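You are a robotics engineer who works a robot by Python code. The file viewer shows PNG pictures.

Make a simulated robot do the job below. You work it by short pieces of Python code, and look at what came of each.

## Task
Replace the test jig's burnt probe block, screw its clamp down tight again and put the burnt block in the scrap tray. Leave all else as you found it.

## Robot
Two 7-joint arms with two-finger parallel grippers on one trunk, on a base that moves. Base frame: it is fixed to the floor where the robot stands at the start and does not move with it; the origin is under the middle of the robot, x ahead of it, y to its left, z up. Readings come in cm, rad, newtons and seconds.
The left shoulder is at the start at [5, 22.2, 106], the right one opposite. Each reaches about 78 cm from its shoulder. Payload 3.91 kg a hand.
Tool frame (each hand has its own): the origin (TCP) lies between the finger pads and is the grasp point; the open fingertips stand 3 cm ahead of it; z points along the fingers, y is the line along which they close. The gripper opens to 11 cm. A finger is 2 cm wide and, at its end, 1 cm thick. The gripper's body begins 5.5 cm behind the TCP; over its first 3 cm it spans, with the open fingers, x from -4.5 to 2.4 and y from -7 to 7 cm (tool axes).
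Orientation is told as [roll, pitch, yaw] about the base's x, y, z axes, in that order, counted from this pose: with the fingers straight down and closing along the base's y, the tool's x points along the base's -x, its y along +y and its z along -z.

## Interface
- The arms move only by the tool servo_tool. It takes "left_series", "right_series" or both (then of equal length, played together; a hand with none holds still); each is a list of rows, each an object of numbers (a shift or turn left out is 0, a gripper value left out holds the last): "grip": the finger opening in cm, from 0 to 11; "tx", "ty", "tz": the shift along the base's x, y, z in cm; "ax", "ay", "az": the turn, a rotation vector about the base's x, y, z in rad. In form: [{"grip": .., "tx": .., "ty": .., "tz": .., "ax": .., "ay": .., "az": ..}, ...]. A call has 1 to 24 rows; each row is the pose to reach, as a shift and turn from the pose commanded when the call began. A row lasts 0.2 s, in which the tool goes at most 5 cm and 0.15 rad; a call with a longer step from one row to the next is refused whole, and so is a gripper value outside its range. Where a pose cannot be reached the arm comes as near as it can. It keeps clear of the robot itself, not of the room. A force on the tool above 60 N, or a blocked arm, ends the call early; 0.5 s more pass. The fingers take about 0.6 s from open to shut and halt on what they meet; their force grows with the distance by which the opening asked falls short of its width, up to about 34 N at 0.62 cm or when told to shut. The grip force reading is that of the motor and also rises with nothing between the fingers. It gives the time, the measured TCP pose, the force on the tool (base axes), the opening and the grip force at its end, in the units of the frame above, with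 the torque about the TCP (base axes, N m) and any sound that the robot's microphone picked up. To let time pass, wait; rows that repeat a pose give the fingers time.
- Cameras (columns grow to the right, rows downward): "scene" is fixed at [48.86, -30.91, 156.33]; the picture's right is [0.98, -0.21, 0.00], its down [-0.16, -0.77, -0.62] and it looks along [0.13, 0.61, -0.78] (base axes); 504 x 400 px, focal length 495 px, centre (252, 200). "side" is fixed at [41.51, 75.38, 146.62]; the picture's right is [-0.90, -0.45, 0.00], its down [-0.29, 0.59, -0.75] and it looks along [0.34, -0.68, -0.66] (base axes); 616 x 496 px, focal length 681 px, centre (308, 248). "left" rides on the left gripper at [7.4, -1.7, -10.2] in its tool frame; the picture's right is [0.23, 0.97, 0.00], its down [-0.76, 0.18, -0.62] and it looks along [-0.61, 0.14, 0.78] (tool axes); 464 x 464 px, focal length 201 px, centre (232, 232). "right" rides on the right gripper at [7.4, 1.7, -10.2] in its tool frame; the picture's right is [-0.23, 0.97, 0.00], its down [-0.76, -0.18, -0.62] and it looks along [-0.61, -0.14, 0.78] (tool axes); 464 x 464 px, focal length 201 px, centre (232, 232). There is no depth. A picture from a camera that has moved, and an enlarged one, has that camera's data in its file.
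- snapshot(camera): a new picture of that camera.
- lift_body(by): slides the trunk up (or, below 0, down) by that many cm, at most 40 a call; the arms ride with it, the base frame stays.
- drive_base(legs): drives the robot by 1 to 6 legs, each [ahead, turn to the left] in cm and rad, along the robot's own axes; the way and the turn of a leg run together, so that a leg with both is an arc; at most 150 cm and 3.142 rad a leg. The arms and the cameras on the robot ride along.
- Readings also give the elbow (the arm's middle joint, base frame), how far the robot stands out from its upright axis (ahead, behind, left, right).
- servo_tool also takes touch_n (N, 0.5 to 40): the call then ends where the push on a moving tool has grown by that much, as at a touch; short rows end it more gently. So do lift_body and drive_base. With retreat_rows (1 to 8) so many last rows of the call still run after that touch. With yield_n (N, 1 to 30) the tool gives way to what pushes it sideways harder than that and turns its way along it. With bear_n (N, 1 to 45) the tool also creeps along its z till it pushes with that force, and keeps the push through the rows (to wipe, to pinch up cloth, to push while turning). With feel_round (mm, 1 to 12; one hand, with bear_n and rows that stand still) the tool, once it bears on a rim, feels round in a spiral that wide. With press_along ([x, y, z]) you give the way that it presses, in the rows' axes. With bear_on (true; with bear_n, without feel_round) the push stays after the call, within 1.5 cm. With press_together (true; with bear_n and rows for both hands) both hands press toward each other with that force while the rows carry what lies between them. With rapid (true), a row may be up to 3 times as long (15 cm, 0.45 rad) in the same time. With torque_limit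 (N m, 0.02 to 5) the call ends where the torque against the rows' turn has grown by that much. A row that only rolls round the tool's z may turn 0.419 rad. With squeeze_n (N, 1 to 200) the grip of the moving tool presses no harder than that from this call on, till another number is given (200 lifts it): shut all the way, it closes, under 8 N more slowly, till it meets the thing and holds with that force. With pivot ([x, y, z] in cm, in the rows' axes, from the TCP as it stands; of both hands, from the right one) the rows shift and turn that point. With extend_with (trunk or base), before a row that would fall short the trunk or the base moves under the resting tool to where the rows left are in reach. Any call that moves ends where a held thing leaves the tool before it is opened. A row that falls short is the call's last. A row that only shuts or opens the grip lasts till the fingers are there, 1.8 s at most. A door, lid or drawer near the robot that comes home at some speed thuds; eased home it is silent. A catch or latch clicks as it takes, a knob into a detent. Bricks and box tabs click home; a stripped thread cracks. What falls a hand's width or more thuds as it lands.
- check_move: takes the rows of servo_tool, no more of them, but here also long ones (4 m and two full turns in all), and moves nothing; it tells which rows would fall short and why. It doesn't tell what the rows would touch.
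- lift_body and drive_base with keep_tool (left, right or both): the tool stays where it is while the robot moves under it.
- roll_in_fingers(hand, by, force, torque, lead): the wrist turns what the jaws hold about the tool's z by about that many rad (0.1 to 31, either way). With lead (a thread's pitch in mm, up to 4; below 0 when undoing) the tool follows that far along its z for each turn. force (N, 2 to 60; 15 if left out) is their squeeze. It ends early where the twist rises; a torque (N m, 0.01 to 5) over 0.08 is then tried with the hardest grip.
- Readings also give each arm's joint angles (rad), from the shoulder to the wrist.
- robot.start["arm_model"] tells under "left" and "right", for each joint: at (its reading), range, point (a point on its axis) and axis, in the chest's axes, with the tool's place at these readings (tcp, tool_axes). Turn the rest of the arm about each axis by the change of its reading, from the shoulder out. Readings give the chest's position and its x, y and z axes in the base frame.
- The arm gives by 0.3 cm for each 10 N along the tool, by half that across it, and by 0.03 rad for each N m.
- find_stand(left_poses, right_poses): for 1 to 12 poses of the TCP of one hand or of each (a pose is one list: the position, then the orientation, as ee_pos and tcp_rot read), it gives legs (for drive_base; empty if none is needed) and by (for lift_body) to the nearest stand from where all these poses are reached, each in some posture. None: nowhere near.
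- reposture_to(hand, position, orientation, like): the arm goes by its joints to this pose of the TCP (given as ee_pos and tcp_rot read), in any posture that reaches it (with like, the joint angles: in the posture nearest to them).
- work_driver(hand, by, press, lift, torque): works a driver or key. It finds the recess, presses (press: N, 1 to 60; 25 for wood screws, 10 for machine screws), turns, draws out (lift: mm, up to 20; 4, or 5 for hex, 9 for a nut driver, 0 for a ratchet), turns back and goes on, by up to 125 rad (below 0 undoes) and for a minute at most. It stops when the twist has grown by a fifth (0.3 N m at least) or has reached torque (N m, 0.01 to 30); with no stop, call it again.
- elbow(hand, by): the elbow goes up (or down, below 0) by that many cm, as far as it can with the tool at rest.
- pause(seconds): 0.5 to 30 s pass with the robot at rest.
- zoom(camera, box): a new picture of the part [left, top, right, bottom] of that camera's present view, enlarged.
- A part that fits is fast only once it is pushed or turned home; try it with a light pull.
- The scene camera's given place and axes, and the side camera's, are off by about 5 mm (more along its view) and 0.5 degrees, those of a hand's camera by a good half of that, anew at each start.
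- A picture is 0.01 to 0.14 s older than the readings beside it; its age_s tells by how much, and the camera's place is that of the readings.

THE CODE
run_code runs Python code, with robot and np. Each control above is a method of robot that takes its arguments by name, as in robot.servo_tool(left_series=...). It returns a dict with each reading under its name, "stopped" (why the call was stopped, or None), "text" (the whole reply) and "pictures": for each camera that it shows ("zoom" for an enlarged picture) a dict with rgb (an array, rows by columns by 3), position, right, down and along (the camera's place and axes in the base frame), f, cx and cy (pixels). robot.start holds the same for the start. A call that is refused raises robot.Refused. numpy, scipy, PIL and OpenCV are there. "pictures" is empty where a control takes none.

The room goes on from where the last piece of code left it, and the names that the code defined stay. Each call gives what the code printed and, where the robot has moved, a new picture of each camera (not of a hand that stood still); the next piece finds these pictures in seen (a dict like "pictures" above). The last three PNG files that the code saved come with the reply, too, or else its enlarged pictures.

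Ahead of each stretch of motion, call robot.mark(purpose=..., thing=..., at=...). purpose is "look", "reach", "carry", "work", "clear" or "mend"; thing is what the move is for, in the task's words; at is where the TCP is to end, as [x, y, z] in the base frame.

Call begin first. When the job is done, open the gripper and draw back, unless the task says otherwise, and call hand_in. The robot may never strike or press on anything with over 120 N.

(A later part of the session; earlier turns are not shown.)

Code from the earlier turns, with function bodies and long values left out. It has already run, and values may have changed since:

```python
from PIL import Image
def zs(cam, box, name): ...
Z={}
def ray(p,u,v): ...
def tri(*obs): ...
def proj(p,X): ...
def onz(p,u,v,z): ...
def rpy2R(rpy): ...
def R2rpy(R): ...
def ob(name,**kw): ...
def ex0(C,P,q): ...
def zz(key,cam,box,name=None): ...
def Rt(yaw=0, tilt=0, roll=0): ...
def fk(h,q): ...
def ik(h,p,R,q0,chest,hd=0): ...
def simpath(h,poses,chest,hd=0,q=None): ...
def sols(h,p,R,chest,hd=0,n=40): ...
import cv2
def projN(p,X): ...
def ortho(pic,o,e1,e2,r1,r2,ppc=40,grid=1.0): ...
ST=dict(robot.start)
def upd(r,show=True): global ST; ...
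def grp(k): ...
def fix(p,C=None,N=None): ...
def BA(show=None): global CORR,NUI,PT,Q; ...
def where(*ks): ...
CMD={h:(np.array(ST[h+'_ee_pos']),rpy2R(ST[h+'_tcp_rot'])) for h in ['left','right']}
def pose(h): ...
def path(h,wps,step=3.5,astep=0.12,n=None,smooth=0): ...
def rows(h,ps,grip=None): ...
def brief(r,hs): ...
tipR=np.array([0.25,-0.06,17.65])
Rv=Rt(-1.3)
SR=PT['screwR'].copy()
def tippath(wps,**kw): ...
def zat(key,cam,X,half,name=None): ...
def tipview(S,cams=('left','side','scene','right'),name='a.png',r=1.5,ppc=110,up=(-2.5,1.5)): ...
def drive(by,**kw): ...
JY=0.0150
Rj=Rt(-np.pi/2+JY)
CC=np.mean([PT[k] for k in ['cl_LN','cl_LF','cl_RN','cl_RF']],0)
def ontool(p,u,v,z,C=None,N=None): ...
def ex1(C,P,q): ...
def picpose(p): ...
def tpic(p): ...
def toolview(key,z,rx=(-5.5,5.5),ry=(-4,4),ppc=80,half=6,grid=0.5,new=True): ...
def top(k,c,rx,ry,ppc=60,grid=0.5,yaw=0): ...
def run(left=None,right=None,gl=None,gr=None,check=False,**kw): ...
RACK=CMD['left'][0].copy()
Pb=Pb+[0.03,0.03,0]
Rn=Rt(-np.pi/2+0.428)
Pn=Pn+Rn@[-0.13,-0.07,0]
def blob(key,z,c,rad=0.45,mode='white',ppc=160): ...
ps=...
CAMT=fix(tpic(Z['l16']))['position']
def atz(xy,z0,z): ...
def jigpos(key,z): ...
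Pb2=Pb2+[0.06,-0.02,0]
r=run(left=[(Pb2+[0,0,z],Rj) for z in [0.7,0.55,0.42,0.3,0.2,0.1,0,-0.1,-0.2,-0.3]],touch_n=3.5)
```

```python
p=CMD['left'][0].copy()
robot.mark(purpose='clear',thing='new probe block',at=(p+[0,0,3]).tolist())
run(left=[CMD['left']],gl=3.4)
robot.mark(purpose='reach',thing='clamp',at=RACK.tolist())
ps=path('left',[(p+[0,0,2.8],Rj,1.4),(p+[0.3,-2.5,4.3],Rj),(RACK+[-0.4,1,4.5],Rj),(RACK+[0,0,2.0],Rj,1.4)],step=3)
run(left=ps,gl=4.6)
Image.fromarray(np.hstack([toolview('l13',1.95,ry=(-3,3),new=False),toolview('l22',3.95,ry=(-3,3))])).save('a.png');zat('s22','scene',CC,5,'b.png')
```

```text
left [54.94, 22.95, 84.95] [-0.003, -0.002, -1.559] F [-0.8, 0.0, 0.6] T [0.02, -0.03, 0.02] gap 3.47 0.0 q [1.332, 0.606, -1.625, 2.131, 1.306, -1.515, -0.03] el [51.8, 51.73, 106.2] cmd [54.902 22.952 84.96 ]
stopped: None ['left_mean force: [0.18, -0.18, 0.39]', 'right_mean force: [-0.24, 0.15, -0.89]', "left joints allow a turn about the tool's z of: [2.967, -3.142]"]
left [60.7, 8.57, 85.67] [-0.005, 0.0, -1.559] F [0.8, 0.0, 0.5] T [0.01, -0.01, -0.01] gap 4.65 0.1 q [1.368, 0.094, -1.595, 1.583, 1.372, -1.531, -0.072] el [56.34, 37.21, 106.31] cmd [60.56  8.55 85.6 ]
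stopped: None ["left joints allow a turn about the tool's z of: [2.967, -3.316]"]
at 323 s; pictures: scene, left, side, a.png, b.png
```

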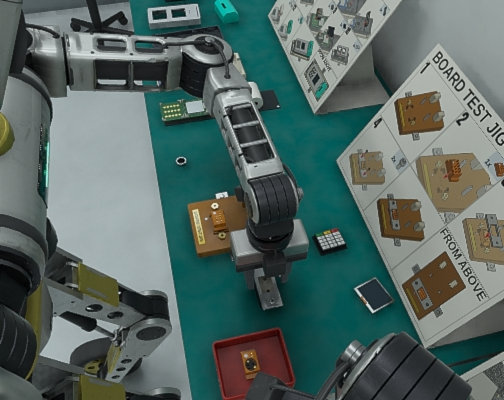

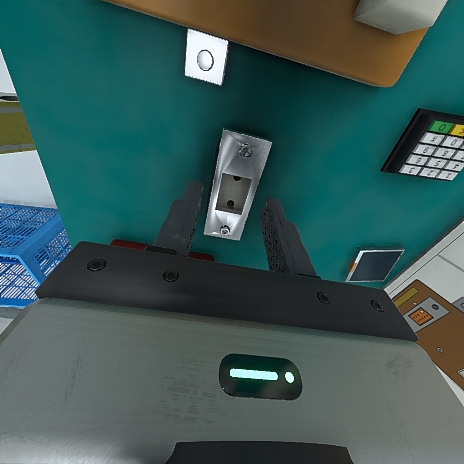

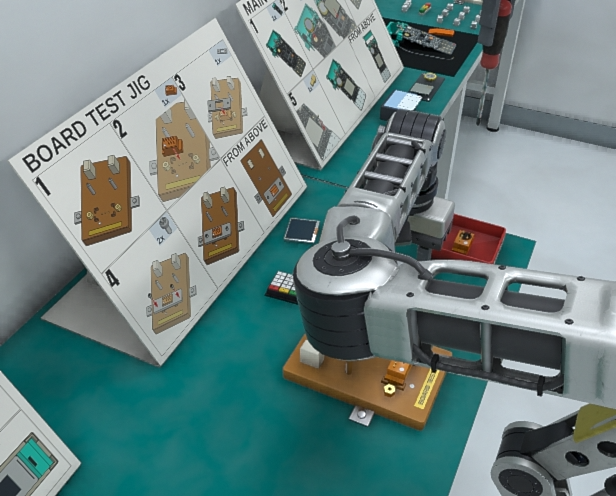

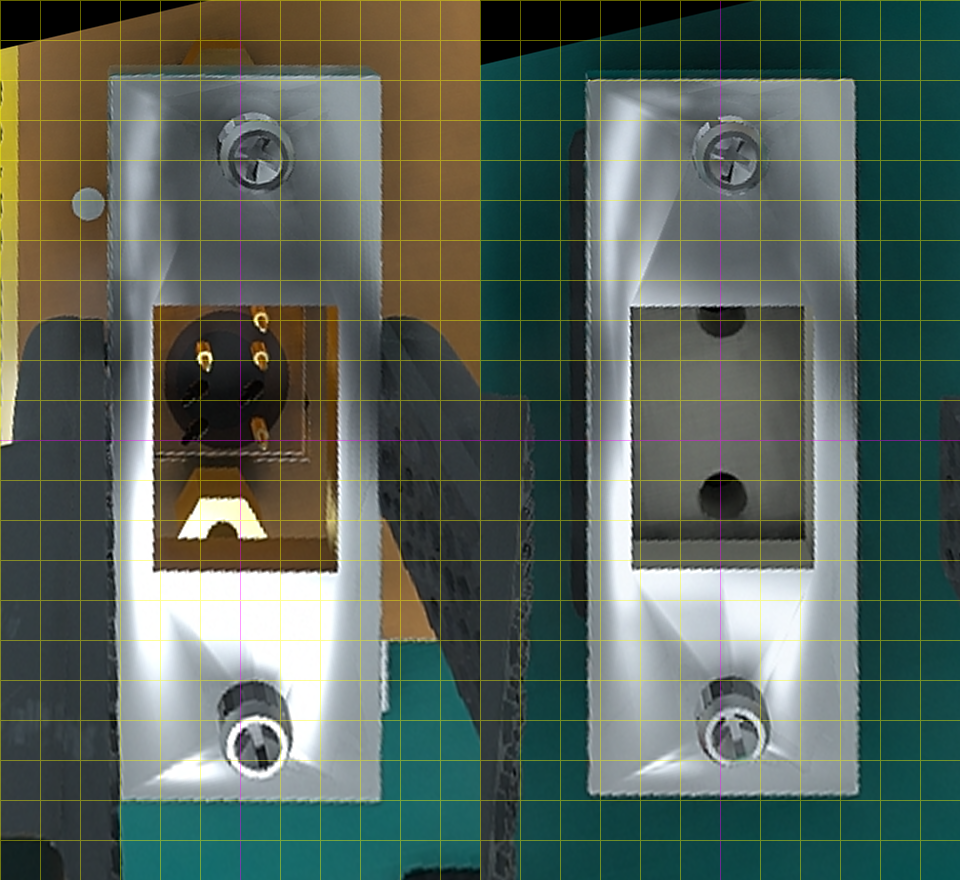

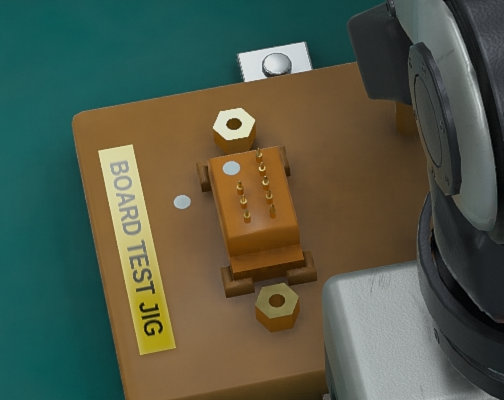

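```python
r=run(left=path('left',[(RACK+[0,0,-0.05],Rj)],step=0.8),touch_n=4)
assert not r['stopped']
run(left=[CMD['left']]*2,gl=0,squeeze_n=20)
assert 3.1<ST['left_finger_gap']<3.5
Pc2=np.array([Pb2[0]-0.02,Pb2[1]+0.03,84.8])
robot.mark(purpose='carry',thing='clamp',at=Pc2.tolist())
ps=path('left',[(RACK+[0,0,1.6],Rj,0.8),(RACK+[-0.3,1.5,5],Rj),(Pc2+[0,-1.5,4.4],Rj),(Pc2+[0,0,3.0],Rj,1.4),(Pc2+[0,0,1.45],Rj,0.7)],step=2.6)
run(left=ps)
Image.fromarray(np.hstack([toolview('l12',1.95,ry=(-4,3),new=False),toolview('l23',1.95,ry=(-4,3))])).save('a.png')
Image.fromarray(np.hstack([toolview('l12',3.25,ry=(-5,3),new=False),toolview('l23',4.7,ry=(-5,3),new=False)])).save('b.png');zat('s23','scene',CC,5,'c.png')
```

```text
left [60.56, 8.63, 83.57] [-0.005, -0.002, -1.559] F [-0.5, -0.2, -0.4] T [0.03, -0.02, 0.01] gap 4.65 0.1 q [1.333, 0.091, -1.621, 1.566, 1.337, -1.497, -0.079] el [55.88, 36.83, 105.05] cmd [60.56  8.55 83.55]
stopped: None ["left joints allow a turn about the tool's z of: [2.967, -3.316]"]
left [60.57, 8.63, 83.57] [-0.003, 0.0, -1.559] F [-0.4, 0.1, 0.9] T [-0.01, -0.01, 0.02] gap 3.35 19.7 q [1.333, 0.089, -1.621, 1.564, 1.335, -1.499, -0.079] el [55.88, 36.83, 105.05] cmd [60.56  8.55 83.55]
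stopped: None ['left_mean force: [-0.08, 0.28, -0.11]', 'right_mean force: [0.15, 0.09, -0.66]', "left joints allow a turn about the tool's z of: [2.967, -3.316]"]
left [55.07, 22.99, 86.06] [-0.005, 0.0, -1.559] F [0.2, 0.2, -1.0] T [0.0, -0.01, -0.01] gap 3.35 20.3 q [1.349, 0.611, -1.597, 2.143, 1.339, -1.541, -0.03] el [51.83, 51.76, 106.53] cmd [54.882 22.982 86.25 ]
stopped: None ["left joints allow a turn about the tool's z of: [2.967, -3.142]"]
at 328 s; pictures: scene, left, side, a.png, b.png, c.png
```

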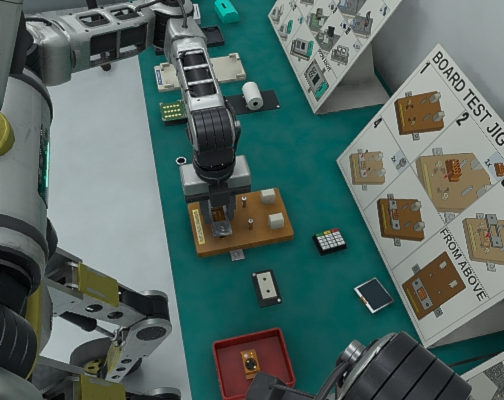

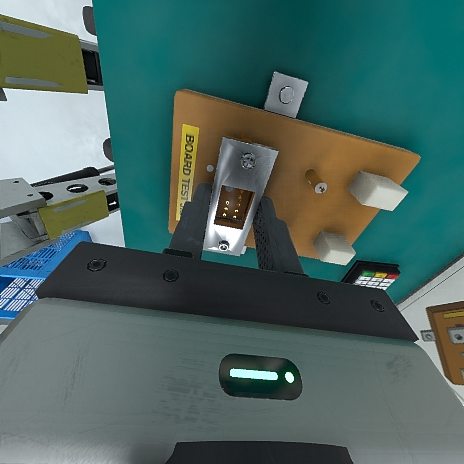

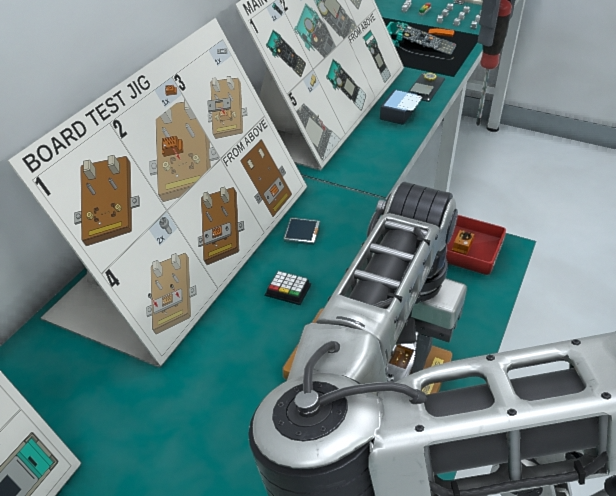

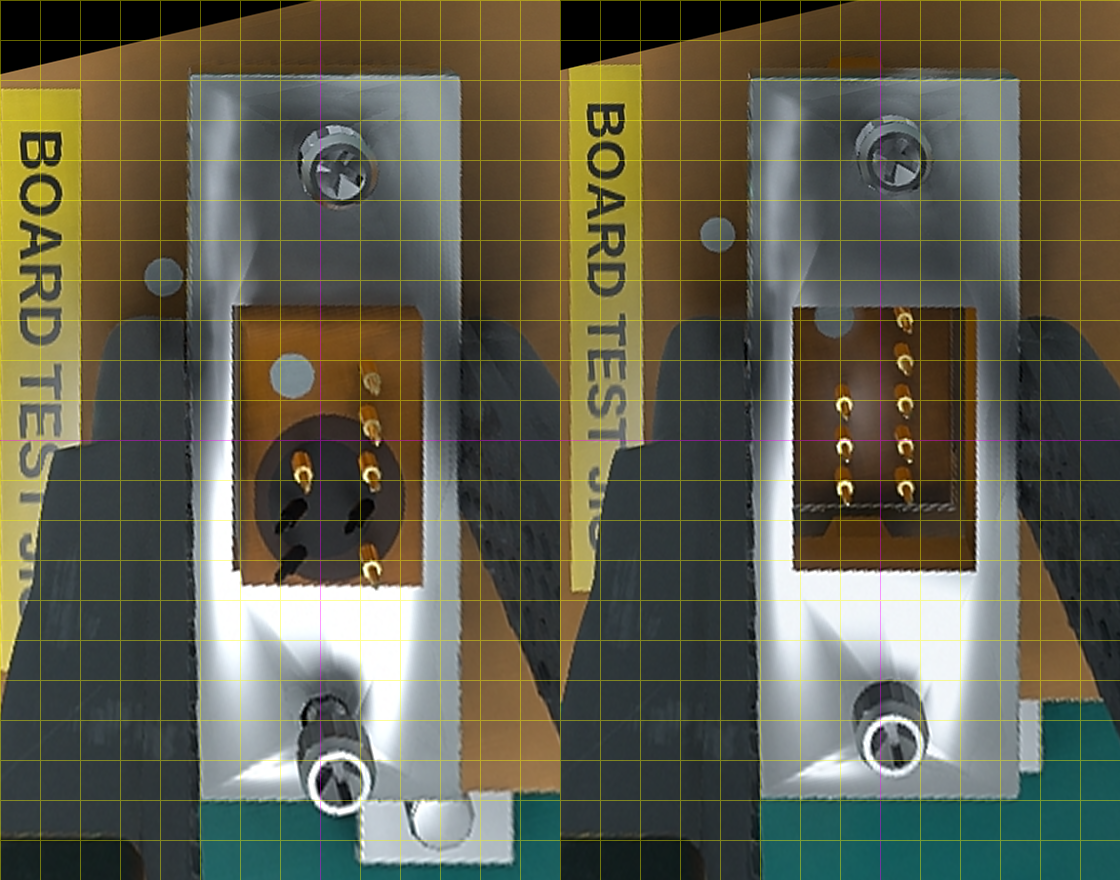

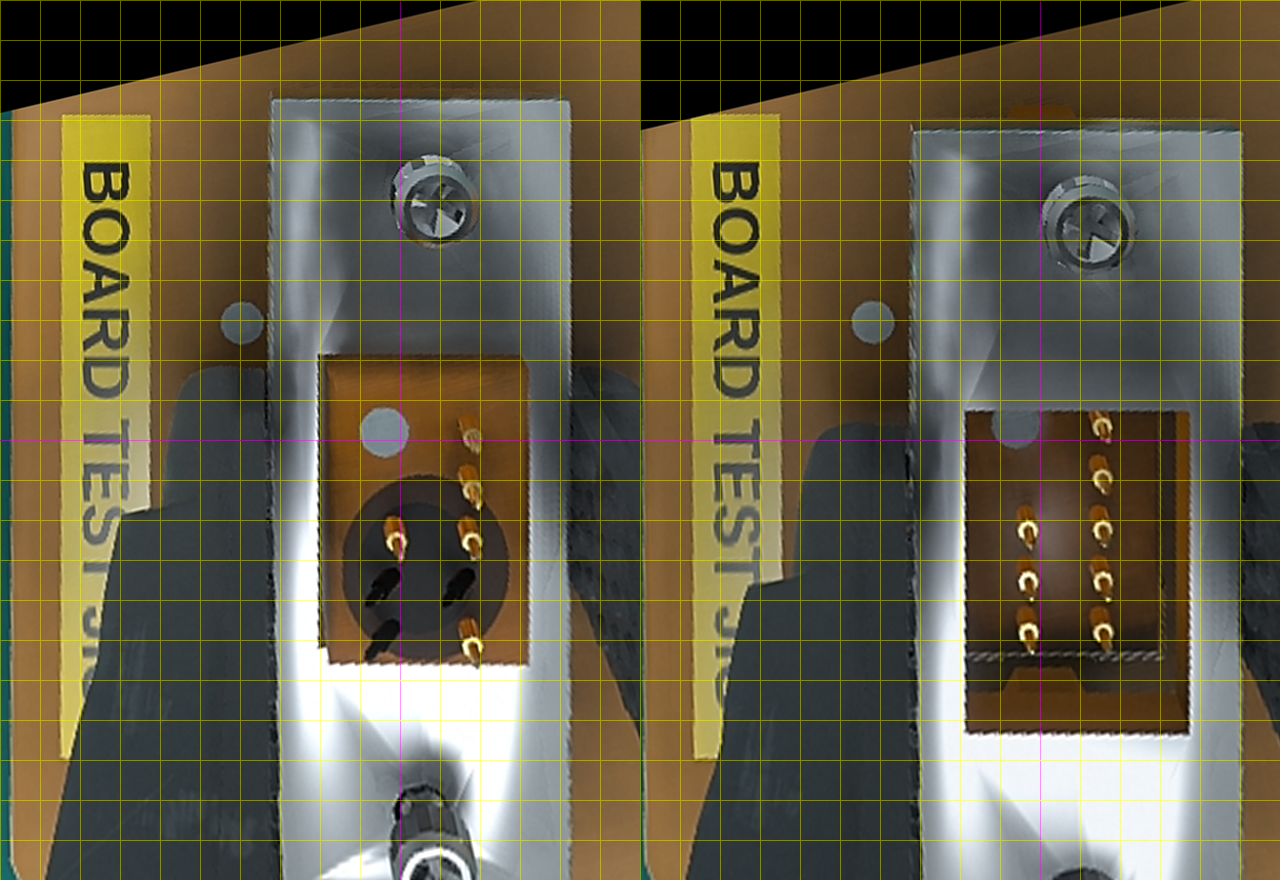

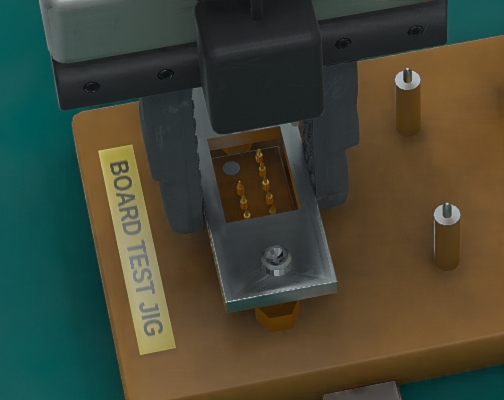

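```python
Pc2=Pc2+[-0.04,0.03,0];Rj2=Rt(-np.pi/2+JY+0.005)
r=run(left=[(Pc2+[0,0,z],Rj2) for z in [1.3,1.15,1.02,0.9,0.75,0.6,0.45,0.32,0.2,0.1,0,-0.1,-0.2,-0.3]],touch_n=3.5)
Image.fromarray(np.hstack([toolview('l12',1.95,ry=(-4,3),new=False),toolview('l24',1.95,ry=(-4,3))])).save('a.png')
zat('s24','scene',CC,5);Image.fromarray(np.hstack([Z['s11']['rgb'],Z['s24']['rgb']])).save('b.png')
```

```text
left [54.87, 23.01, 84.8] [-0.005, 0.0, -1.55] F [0.1, 1.1, 0.1] T [0.01, -0.04, 0.01] gap 3.35 19.3 q [1.323, 0.609, -1.616, 2.135, 1.302, -1.522, -0.023] el [52.11, 52.03, 105.74] cmd [54.842 23.012 84.8  ]
stopped: stopped in row 13 (left hand): the force on the tool changed by as much as was asked; the commanded pose now lies on the row's line, as far along as the tool got ["left joints allow a turn about the tool's z of: [2.967, -3.142]", "stopped in row 13 (left hand): the force on the tool changed by as much as was asked; the commanded pose now lies on the row's line, as far along as the tool got"]
at 331 s; pictures: scene, left, side, a.png, b.png
```

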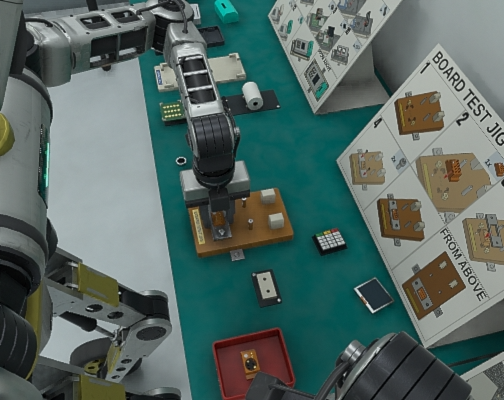

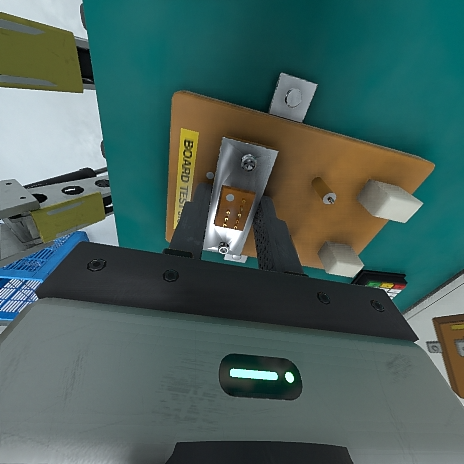

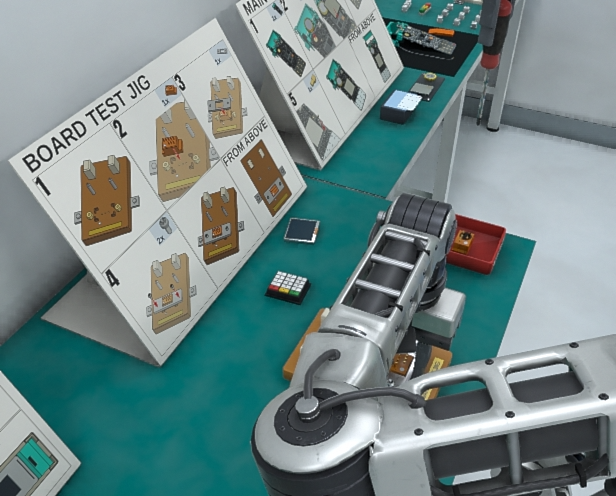

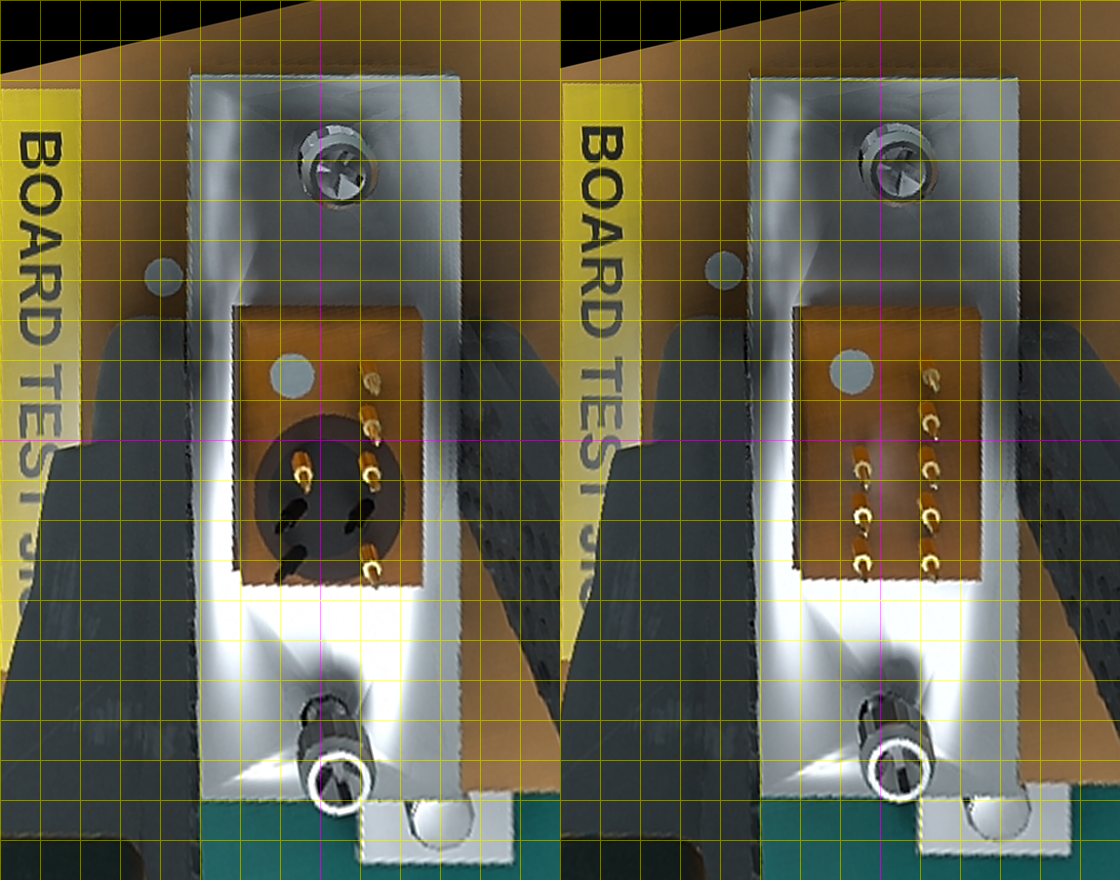

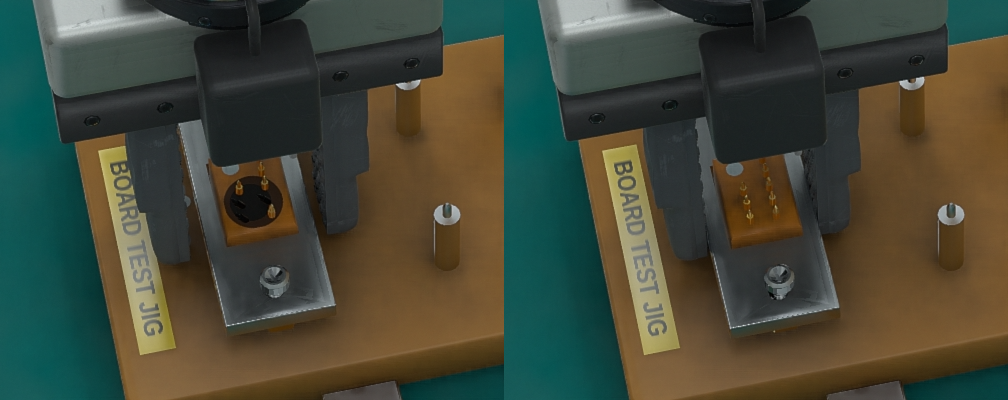

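```python
p=CMD['left'][0]+[0.04,0.03,0]
WATCH=(np.array([60,43,99.]),Rt(-np.pi/2,1.0))
robot.mark(purpose='clear',thing='clamp',at=WATCH[0].tolist())
run(left=[(p,Rj2),(p,Rj2)],gl=[None,4.6])
pl=path('left',[(p+[0,0,3.2],Rj2,1.6),(p+[0.3,1.5,6.5],Rj2),WATCH],step=3.4,astep=0.13)
pr=[CMD['right']]*3+tippath([(SR+[0.5,-4,5.5],Rv),(SR+[-0.05,0,2.8],Rv,2.5),(SR+[-0.05,0,1.05],Rv,0.9)],step=3.6)
n=max(len(pl),len(pr));pl+=[pl[-1]]*(n-len(pl));pr+=[pr[-1]]*(n-len(pr));print(n,min(np.linalg.norm(a[0][:2]-b[0][:2]) for a,b in zip(pl,pr)))
robot.mark(purpose='reach',thing='right clamp screw',at=pr[-1][0].tolist())
run(left=pl,right=pr,gl=5.5)
SR2=PT['screwR'];SL2=PT['screwL']
tipview(SL2,('left','side','scene'),'b.png');tipview(SR2,('left','side','scene','right'))
```

```text
left [54.87, 23.01, 84.8] [-0.005, 0.0, -1.55] F [0.5, -0.1, -0.3] T [0.0, -0.01, 0.0] gap 4.63 0.1 q [1.323, 0.609, -1.616, 2.135, 1.302, -1.522, -0.023] el [52.11, 52.03, 105.74] cmd [54.882 23.042 84.8  ]
stopped: None ["left joints allow a turn about the tool's z of: [2.967, -3.142]"]
18 24.184891723284785
left [60.07, 42.96, 99.15] [0.009, -0.996, -1.573] F [0.9, -0.7, -0.5] T [0.01, -0.01, 0.01] gap 5.54 0.1 q [1.14, 1.461, -1.189, 1.78, 2.499, -1.293, -1.435] el [31.92, 65.69, 110.52] cmd [60. 43. 99.]
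right [55.14, 19.27, 101.97] [0.002, 0.0, -1.297] F [-0.9, -0.3, -1.0] T [0.01, -0.06, 0.02] gap 2.89 33.9 q [1.859, 0.117, -1.55, 1.784, -1.283, 1.562, -0.166] el [55.89, -9.62, 120.56] cmd [ 55.075  19.322 101.86 ]
stopped: None ["left joints allow a turn about the tool's z of: [1.571, -4.363]", "right joints allow a turn about the tool's z of: [4.189, -2.793]"]
left right= [-0.993  0.115]; side right= [-0.963 -0.269]; scene right= [ 0.995 -0.099]; 
tip-S [ 0.082 -7.097  1.047]
left right= [-0.996  0.09 ]; side right= [-0.971 -0.239]; scene right= [ 0.993 -0.114]; right right= [-0.998 -0.06 ]; 
tip-S [-0.022 -0.057  1.053]
at 336 s; pictures: scene, right, left, side, b.png, a.png
```

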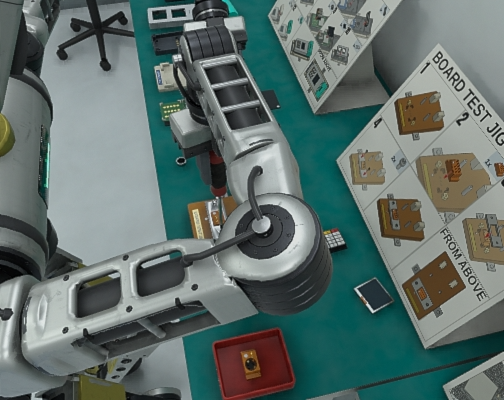

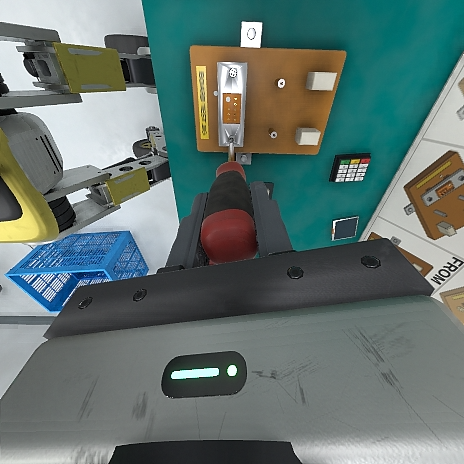

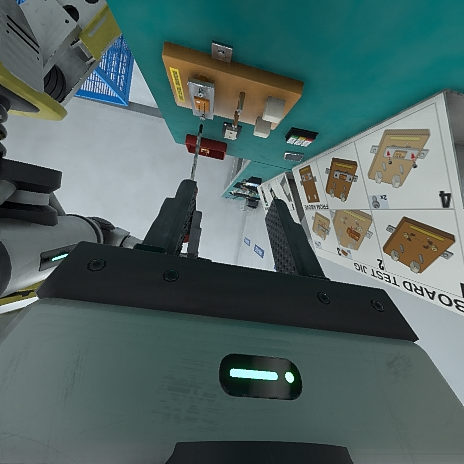

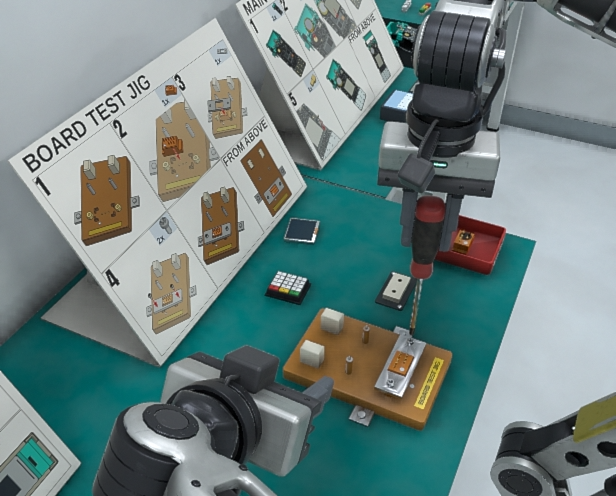

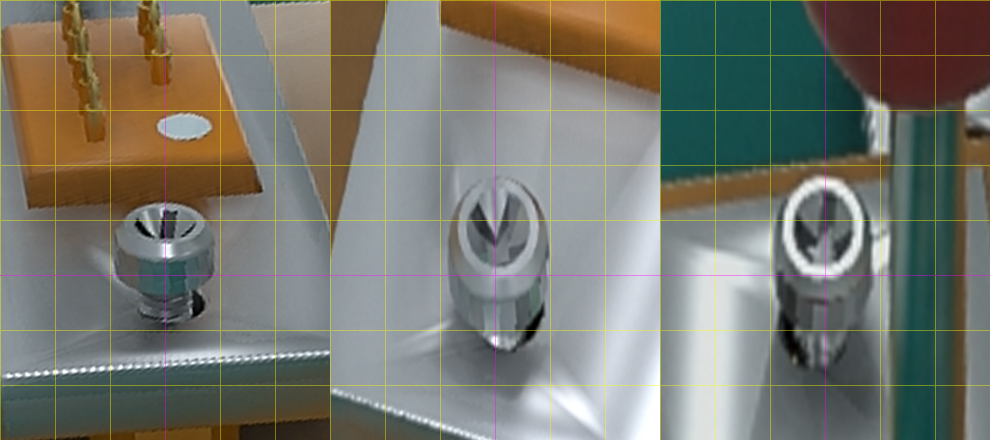

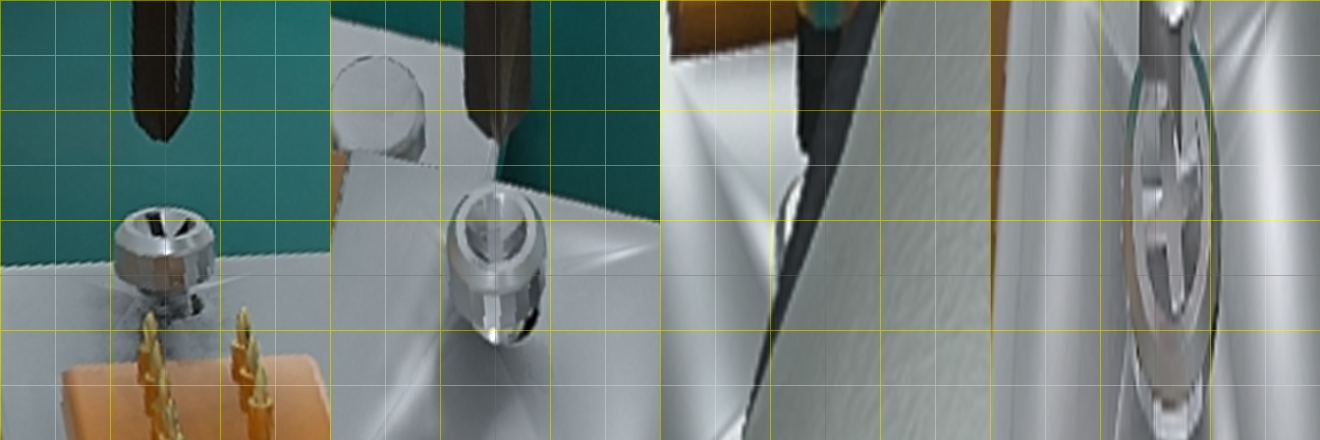

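```python
robot.mark(purpose='work',thing='right clamp screw',at=(SR-Rv@tipR).tolist())
r=drive(15,press=10,lift=4)
tipview(SR2,('left','side','scene','right'))
```

```text
right [54.78, 19.53, 101.42] [-0.001, -0.018, 1.428] F [0.0, -0.3, -1.2] T [0.01, 0.0, 0.01] gap 2.89 34.1 q [2.489, -0.077, -2.157, 1.796, -0.599, 0.967, 2.981] el [46.55, -3.96, 135.06] cmd [ 54.78  19.53 101.42]
stopped: None ['turned: 6.685']
left right= [-0.996  0.09 ]; side right= [-0.971 -0.239]; scene right= [ 0.993 -0.114]; right right= [ 0.923 -0.385]; 
tip-S [-0.204  0.025  0.501]
at 389 s; pictures: scene, right, side, a.png
```

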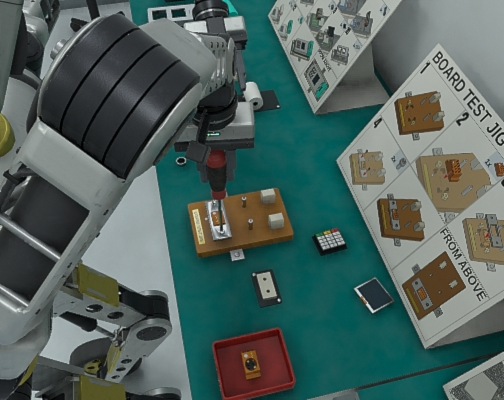

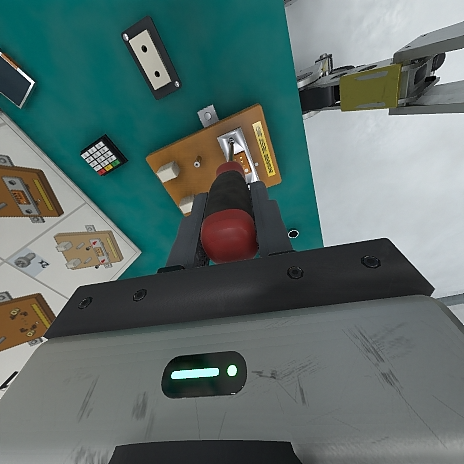

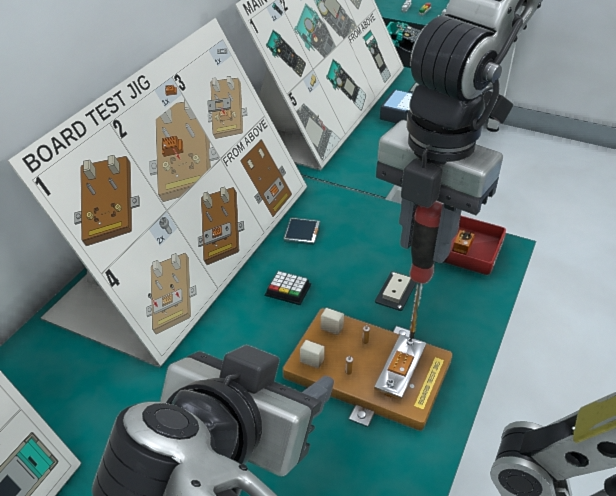

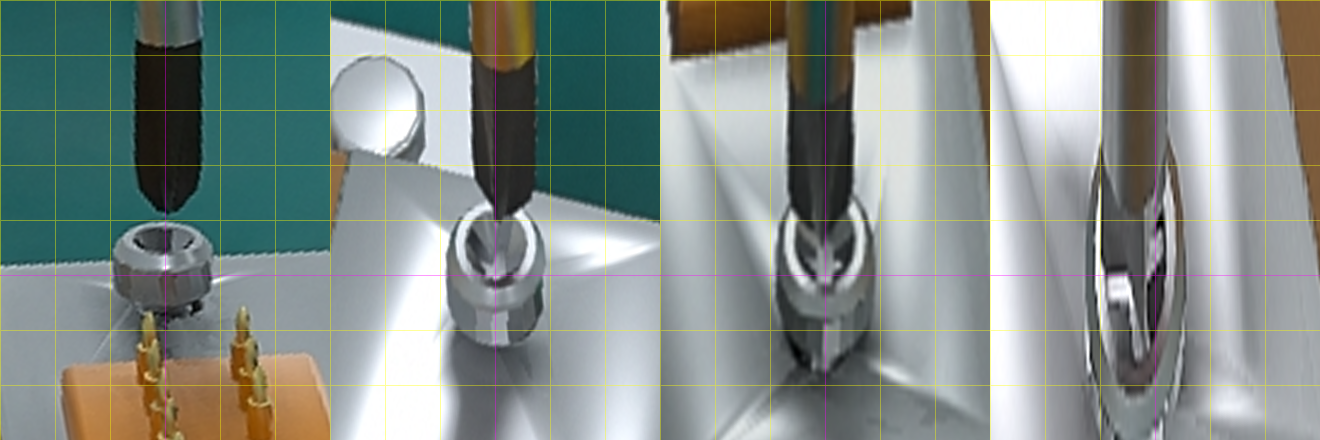

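```python
p,R=CMD['right'];tp=p+R@tipR;y0=ST['right_tcp_rot'][2]
Rv2=Rt(y0+1.5)
ps=tippath([(tp+[0,0,1.2],Rt(y0+0.15),0.7),(SL2+[-0.1,0,1.7],Rt(y0+1.35),1.5),(SL2+[-0.1,0,0.9],Rv2,0.5)],astep=0.14)
robot.mark(purpose='reach',thing='left clamp screw',at=ps[-1][0].tolist())
run(right=ps)
tipview(SL2,('left','side','scene','right'))
```

```text
right [55.01, 26.74, 101.67] [0.004, -0.002, 2.922] F [-0.8, -0.3, -1.2] T [0.01, 0.01, -0.01] gap 2.89 33.8 q [2.224, -0.194, -1.904, 1.515, -0.855, 1.232, 1.695] el [50.68, -0.28, 128.86] cmd [ 54.609  26.595 101.823]
stopped: None ["right joints allow a turn about the tool's z of: [1.571, -4.887]"]
left right= [-0.993  0.116]; side right= [-0.963 -0.269]; scene right= [ 0.995 -0.099]; right right= [0.43  0.903]; 
tip-S [0.251 0.082 0.746]
at 392 s; pictures: scene, right, side, a.png
```

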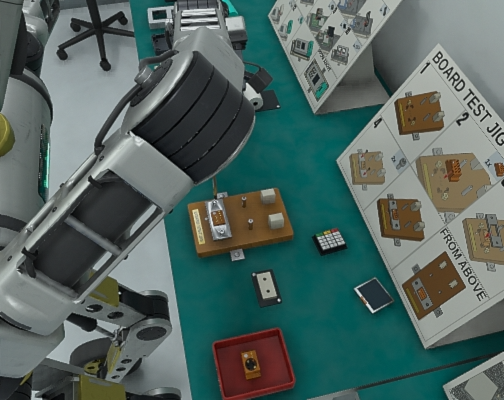

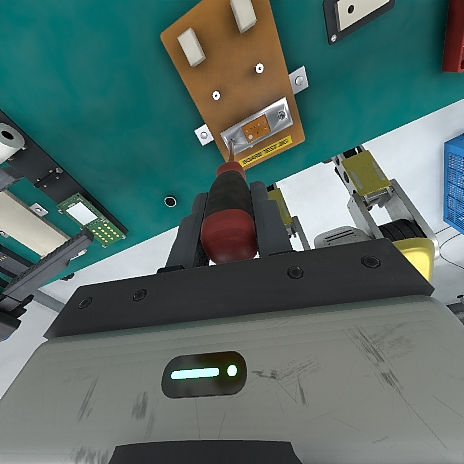

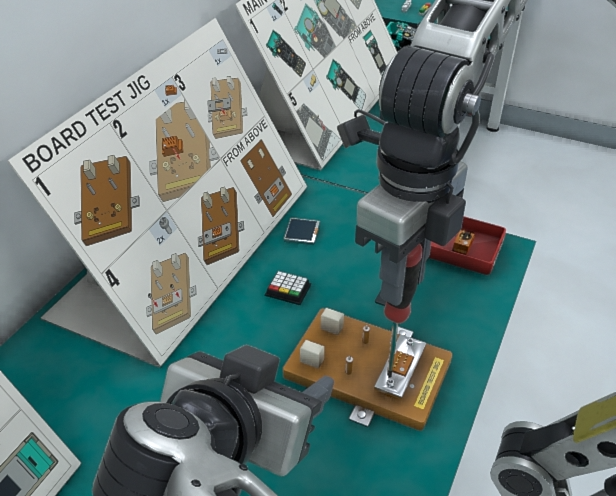

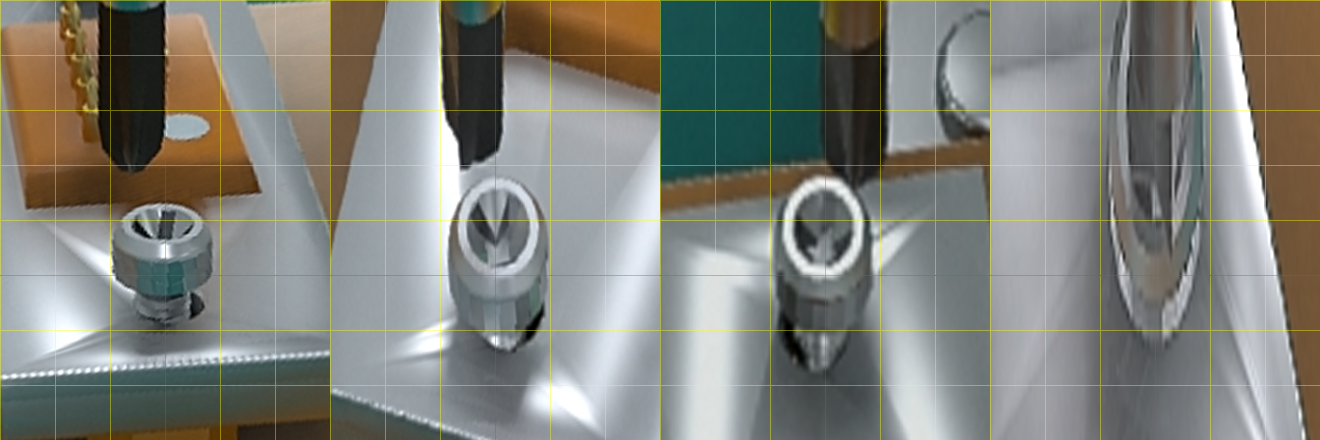

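```python
p,R=CMD['right'];run(right=[(p+[-0.3,0.07,0],R)])
tipview(SL2,('left','side','scene','right'))
```

```text
right [54.52, 26.66, 101.77] [0.003, -0.001, 2.918] F [0.7, -0.2, -0.3] T [0.02, -0.03, -0.04] gap 2.89 33.5 q [2.231, -0.194, -1.899, 1.522, -0.852, 1.229, 1.705] el [50.46, -0.68, 129.21] cmd [ 54.309  26.665 101.823]
stopped: None ["right joints allow a turn about the tool's z of: [1.571, -4.887]"]
left right= [-0.993  0.115]; side right= [-0.963 -0.269]; scene right= [ 0.995 -0.099]; right right= [0.468 0.884]; 
tip-S [-0.218  0.015  0.846]
at 392 s; pictures: scene, right, side, a.png
```

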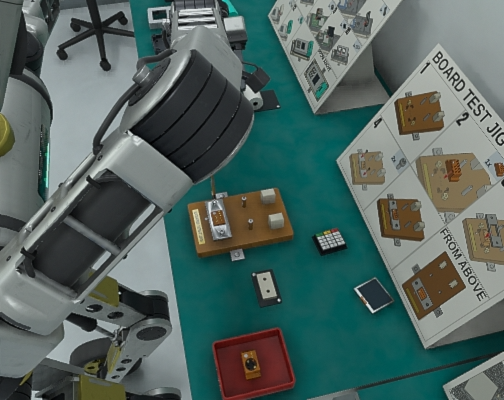

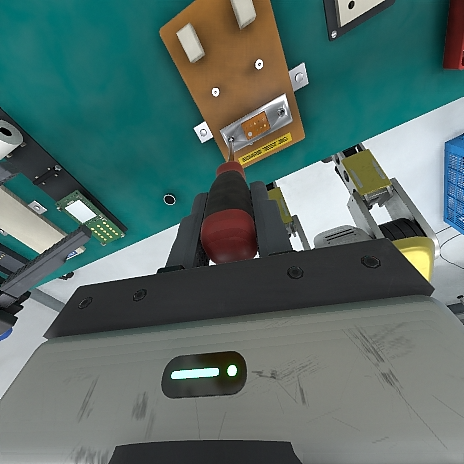

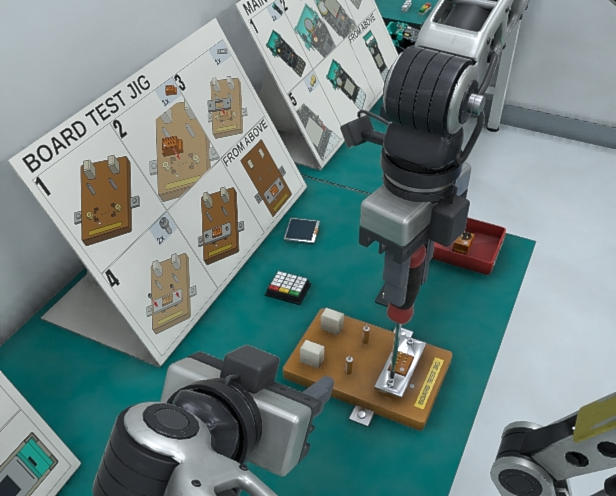

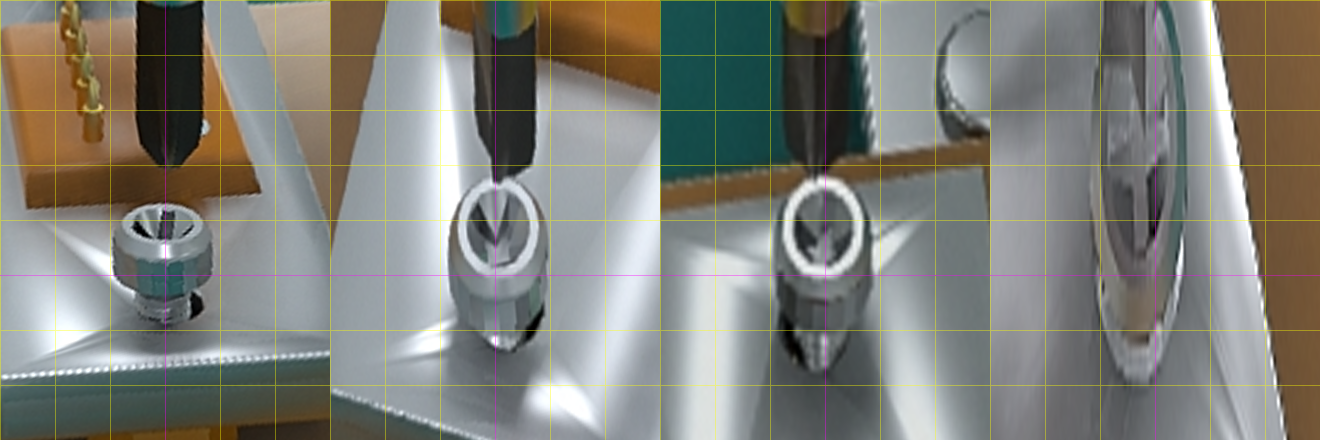

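```python
robot.mark(purpose='work',thing='left clamp screw',at=(SL2-Rv2@tipR).tolist())
r=drive(40,press=10,lift=4)
tipview(SL2,('left','side','scene','right'))
```

```text
right [54.92, 26.6, 101.21] [0.0, -0.017, 2.145] F [0.1, 0.2, -0.2] T [-0.01, 0.0, 0.02] gap 2.89 34.1 q [1.997, -0.127, -1.702, 1.534, -1.127, 1.398, 2.604] el [54.52, -2.32, 123.83] cmd [ 54.92  26.6  101.21]
stopped: None ['turned: 18.117']
left right= [-0.993  0.115]; side right= [-0.963 -0.269]; scene right= [ 0.995 -0.099]; right right= [0.952 0.306]; 
tip-S [-0.023  0.074  0.285]
at 455 s; pictures: scene, right, side, a.png
```

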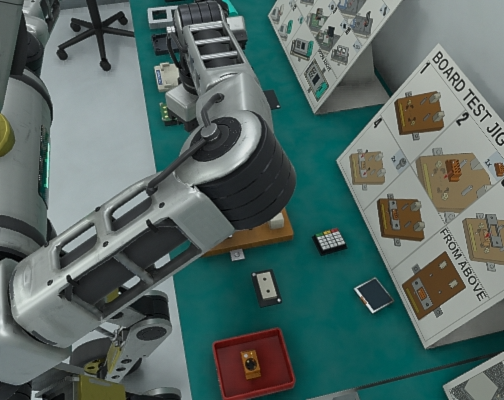

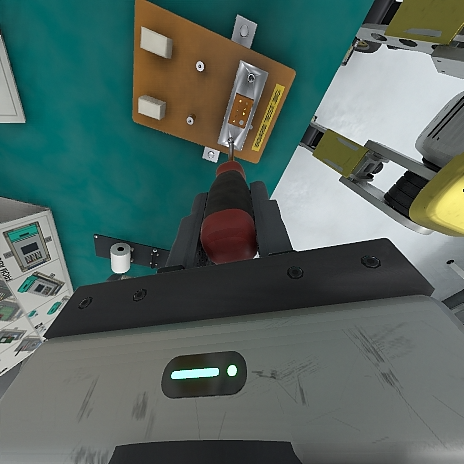

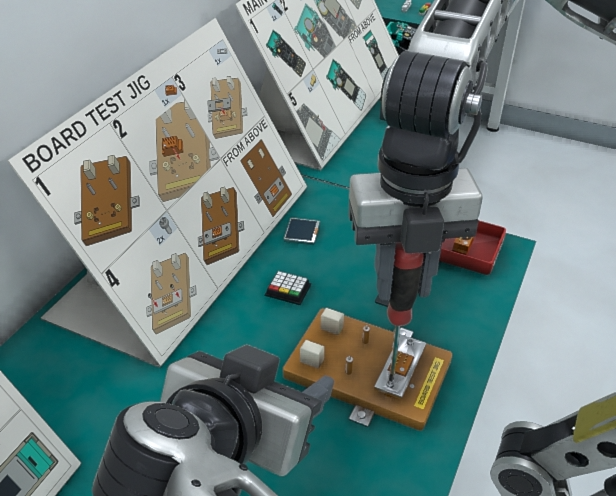

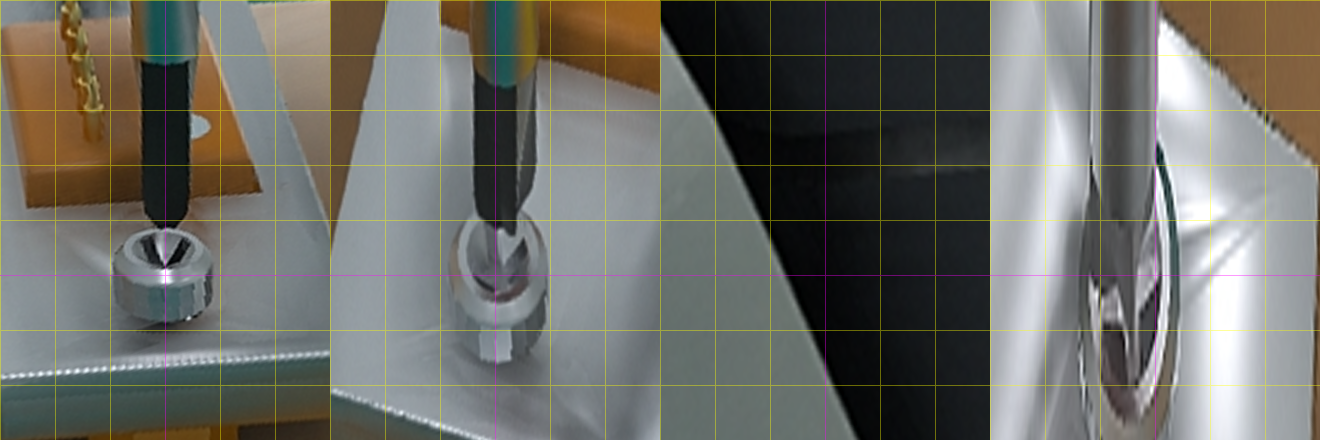

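```python
r=drive(25,press=10,lift=4)
tipview(SL2,('left','side','scene','right'))
```

```text
right [54.92, 26.66, 100.53] [-0.004, -0.024, 0.208] F [-0.8, -0.7, 0.2] T [0.0, 0.0, 0.03] gap 2.89 33.8 q [1.689, -0.145, -1.433, 1.543, -1.478, 1.696, -1.642] el [56.58, -2.01, 115.49] cmd [ 54.92  26.66 100.53]
stopped: the twist has grown ['turned: 14.8', 'stopped: the twist has grown']
left right= [-0.993  0.115]; side right= [-0.963 -0.269]; scene right= [ 0.995 -0.099]; right right= [-0.033 -0.999]; 
tip-S [ 0.151 -0.033 -0.394]
at 497 s; pictures: scene, right, side, a.png
```

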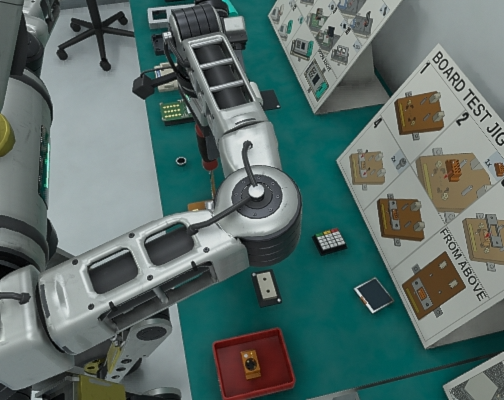

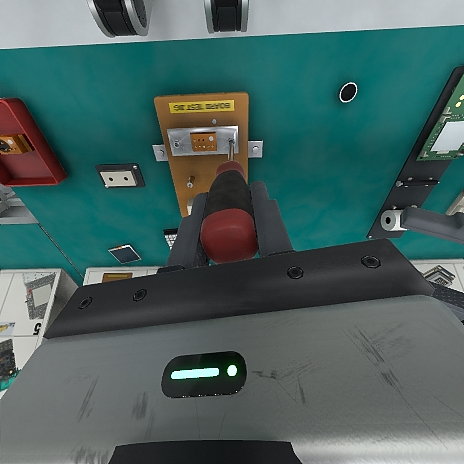

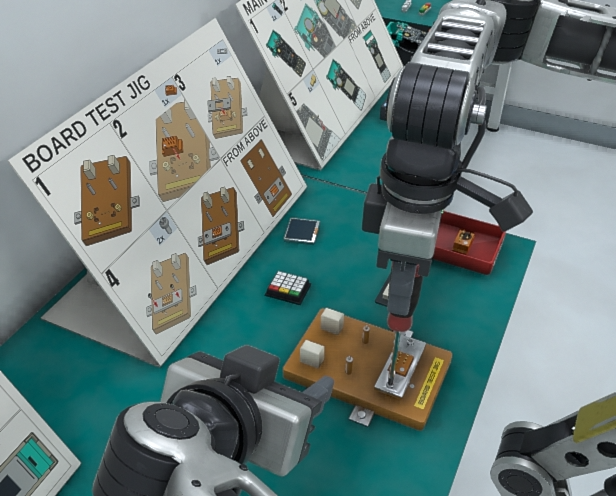

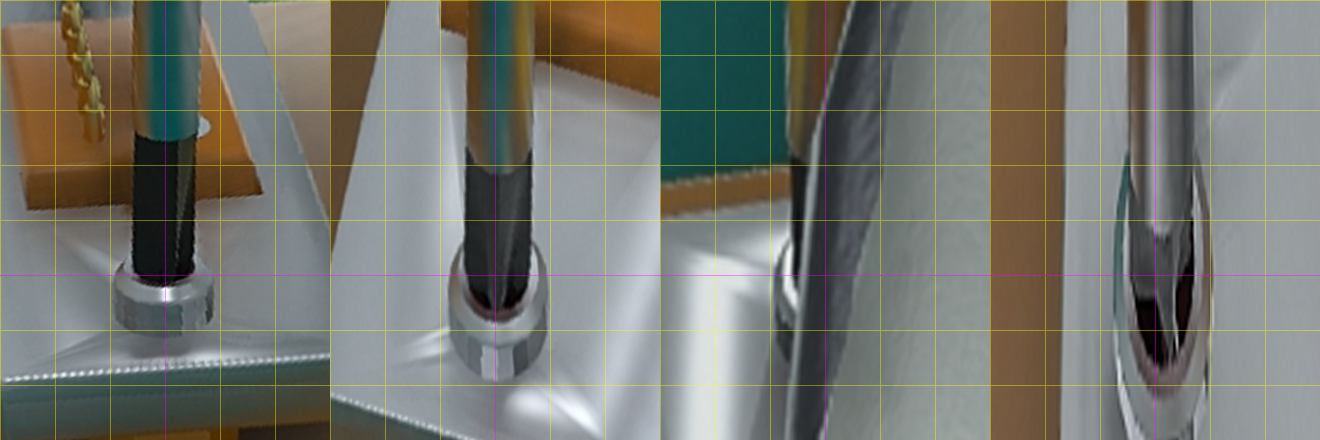

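```python
def snug(lim=0.45,n=16,da=0.025):
    p,R=pose('right');rw=[dict(zip(['ax','ay','az'],map(float,R[:,2]*da*max(0,i-2)))) for i in range(n+3)]
    y=ST['right_tcp_rot'][2]
    r=upd(robot.servo_tool(right_series=rw,pivot=(R@tipR).tolist(),bear_n=14,torque_limit=lim),False);CMD['right']=pose('right');brief(r,['right']);print('turned',y-ST['right_tcp_rot'][2]);return r
r=snug()
tipview(SL2,('left','side','right'))
```

```text
right [54.85, 26.77, 100.42] [0.001, -0.024, -0.144] F [0.0, 0.1, -0.7] T [0.01, -0.01, 0.01] gap 2.89 34.0 q [1.7, -0.141, -1.442, 1.545, -1.468, 1.689, -1.29] el [56.49, -1.76, 115.77] cmd [ 54.85  26.77 100.42]
stopped: stopped in row 19 (right hand): the torque grew by the amount asked; the commanded pose is now the measured one ["right joints allow a turn about the tool's z of: [4.363, -1.571]", 'stopped in row 19 (right hand): the torque grew by the amount asked; the commanded pose is now the measured one']
turned 0.352
left right= [-0.993  0.115]; side right= [-0.963 -0.269]; right right= [-0.359 -0.933]; 
tip-S [ 0.049  0.102 -0.504]
at 502 s; pictures: scene, right, side, a.png
```

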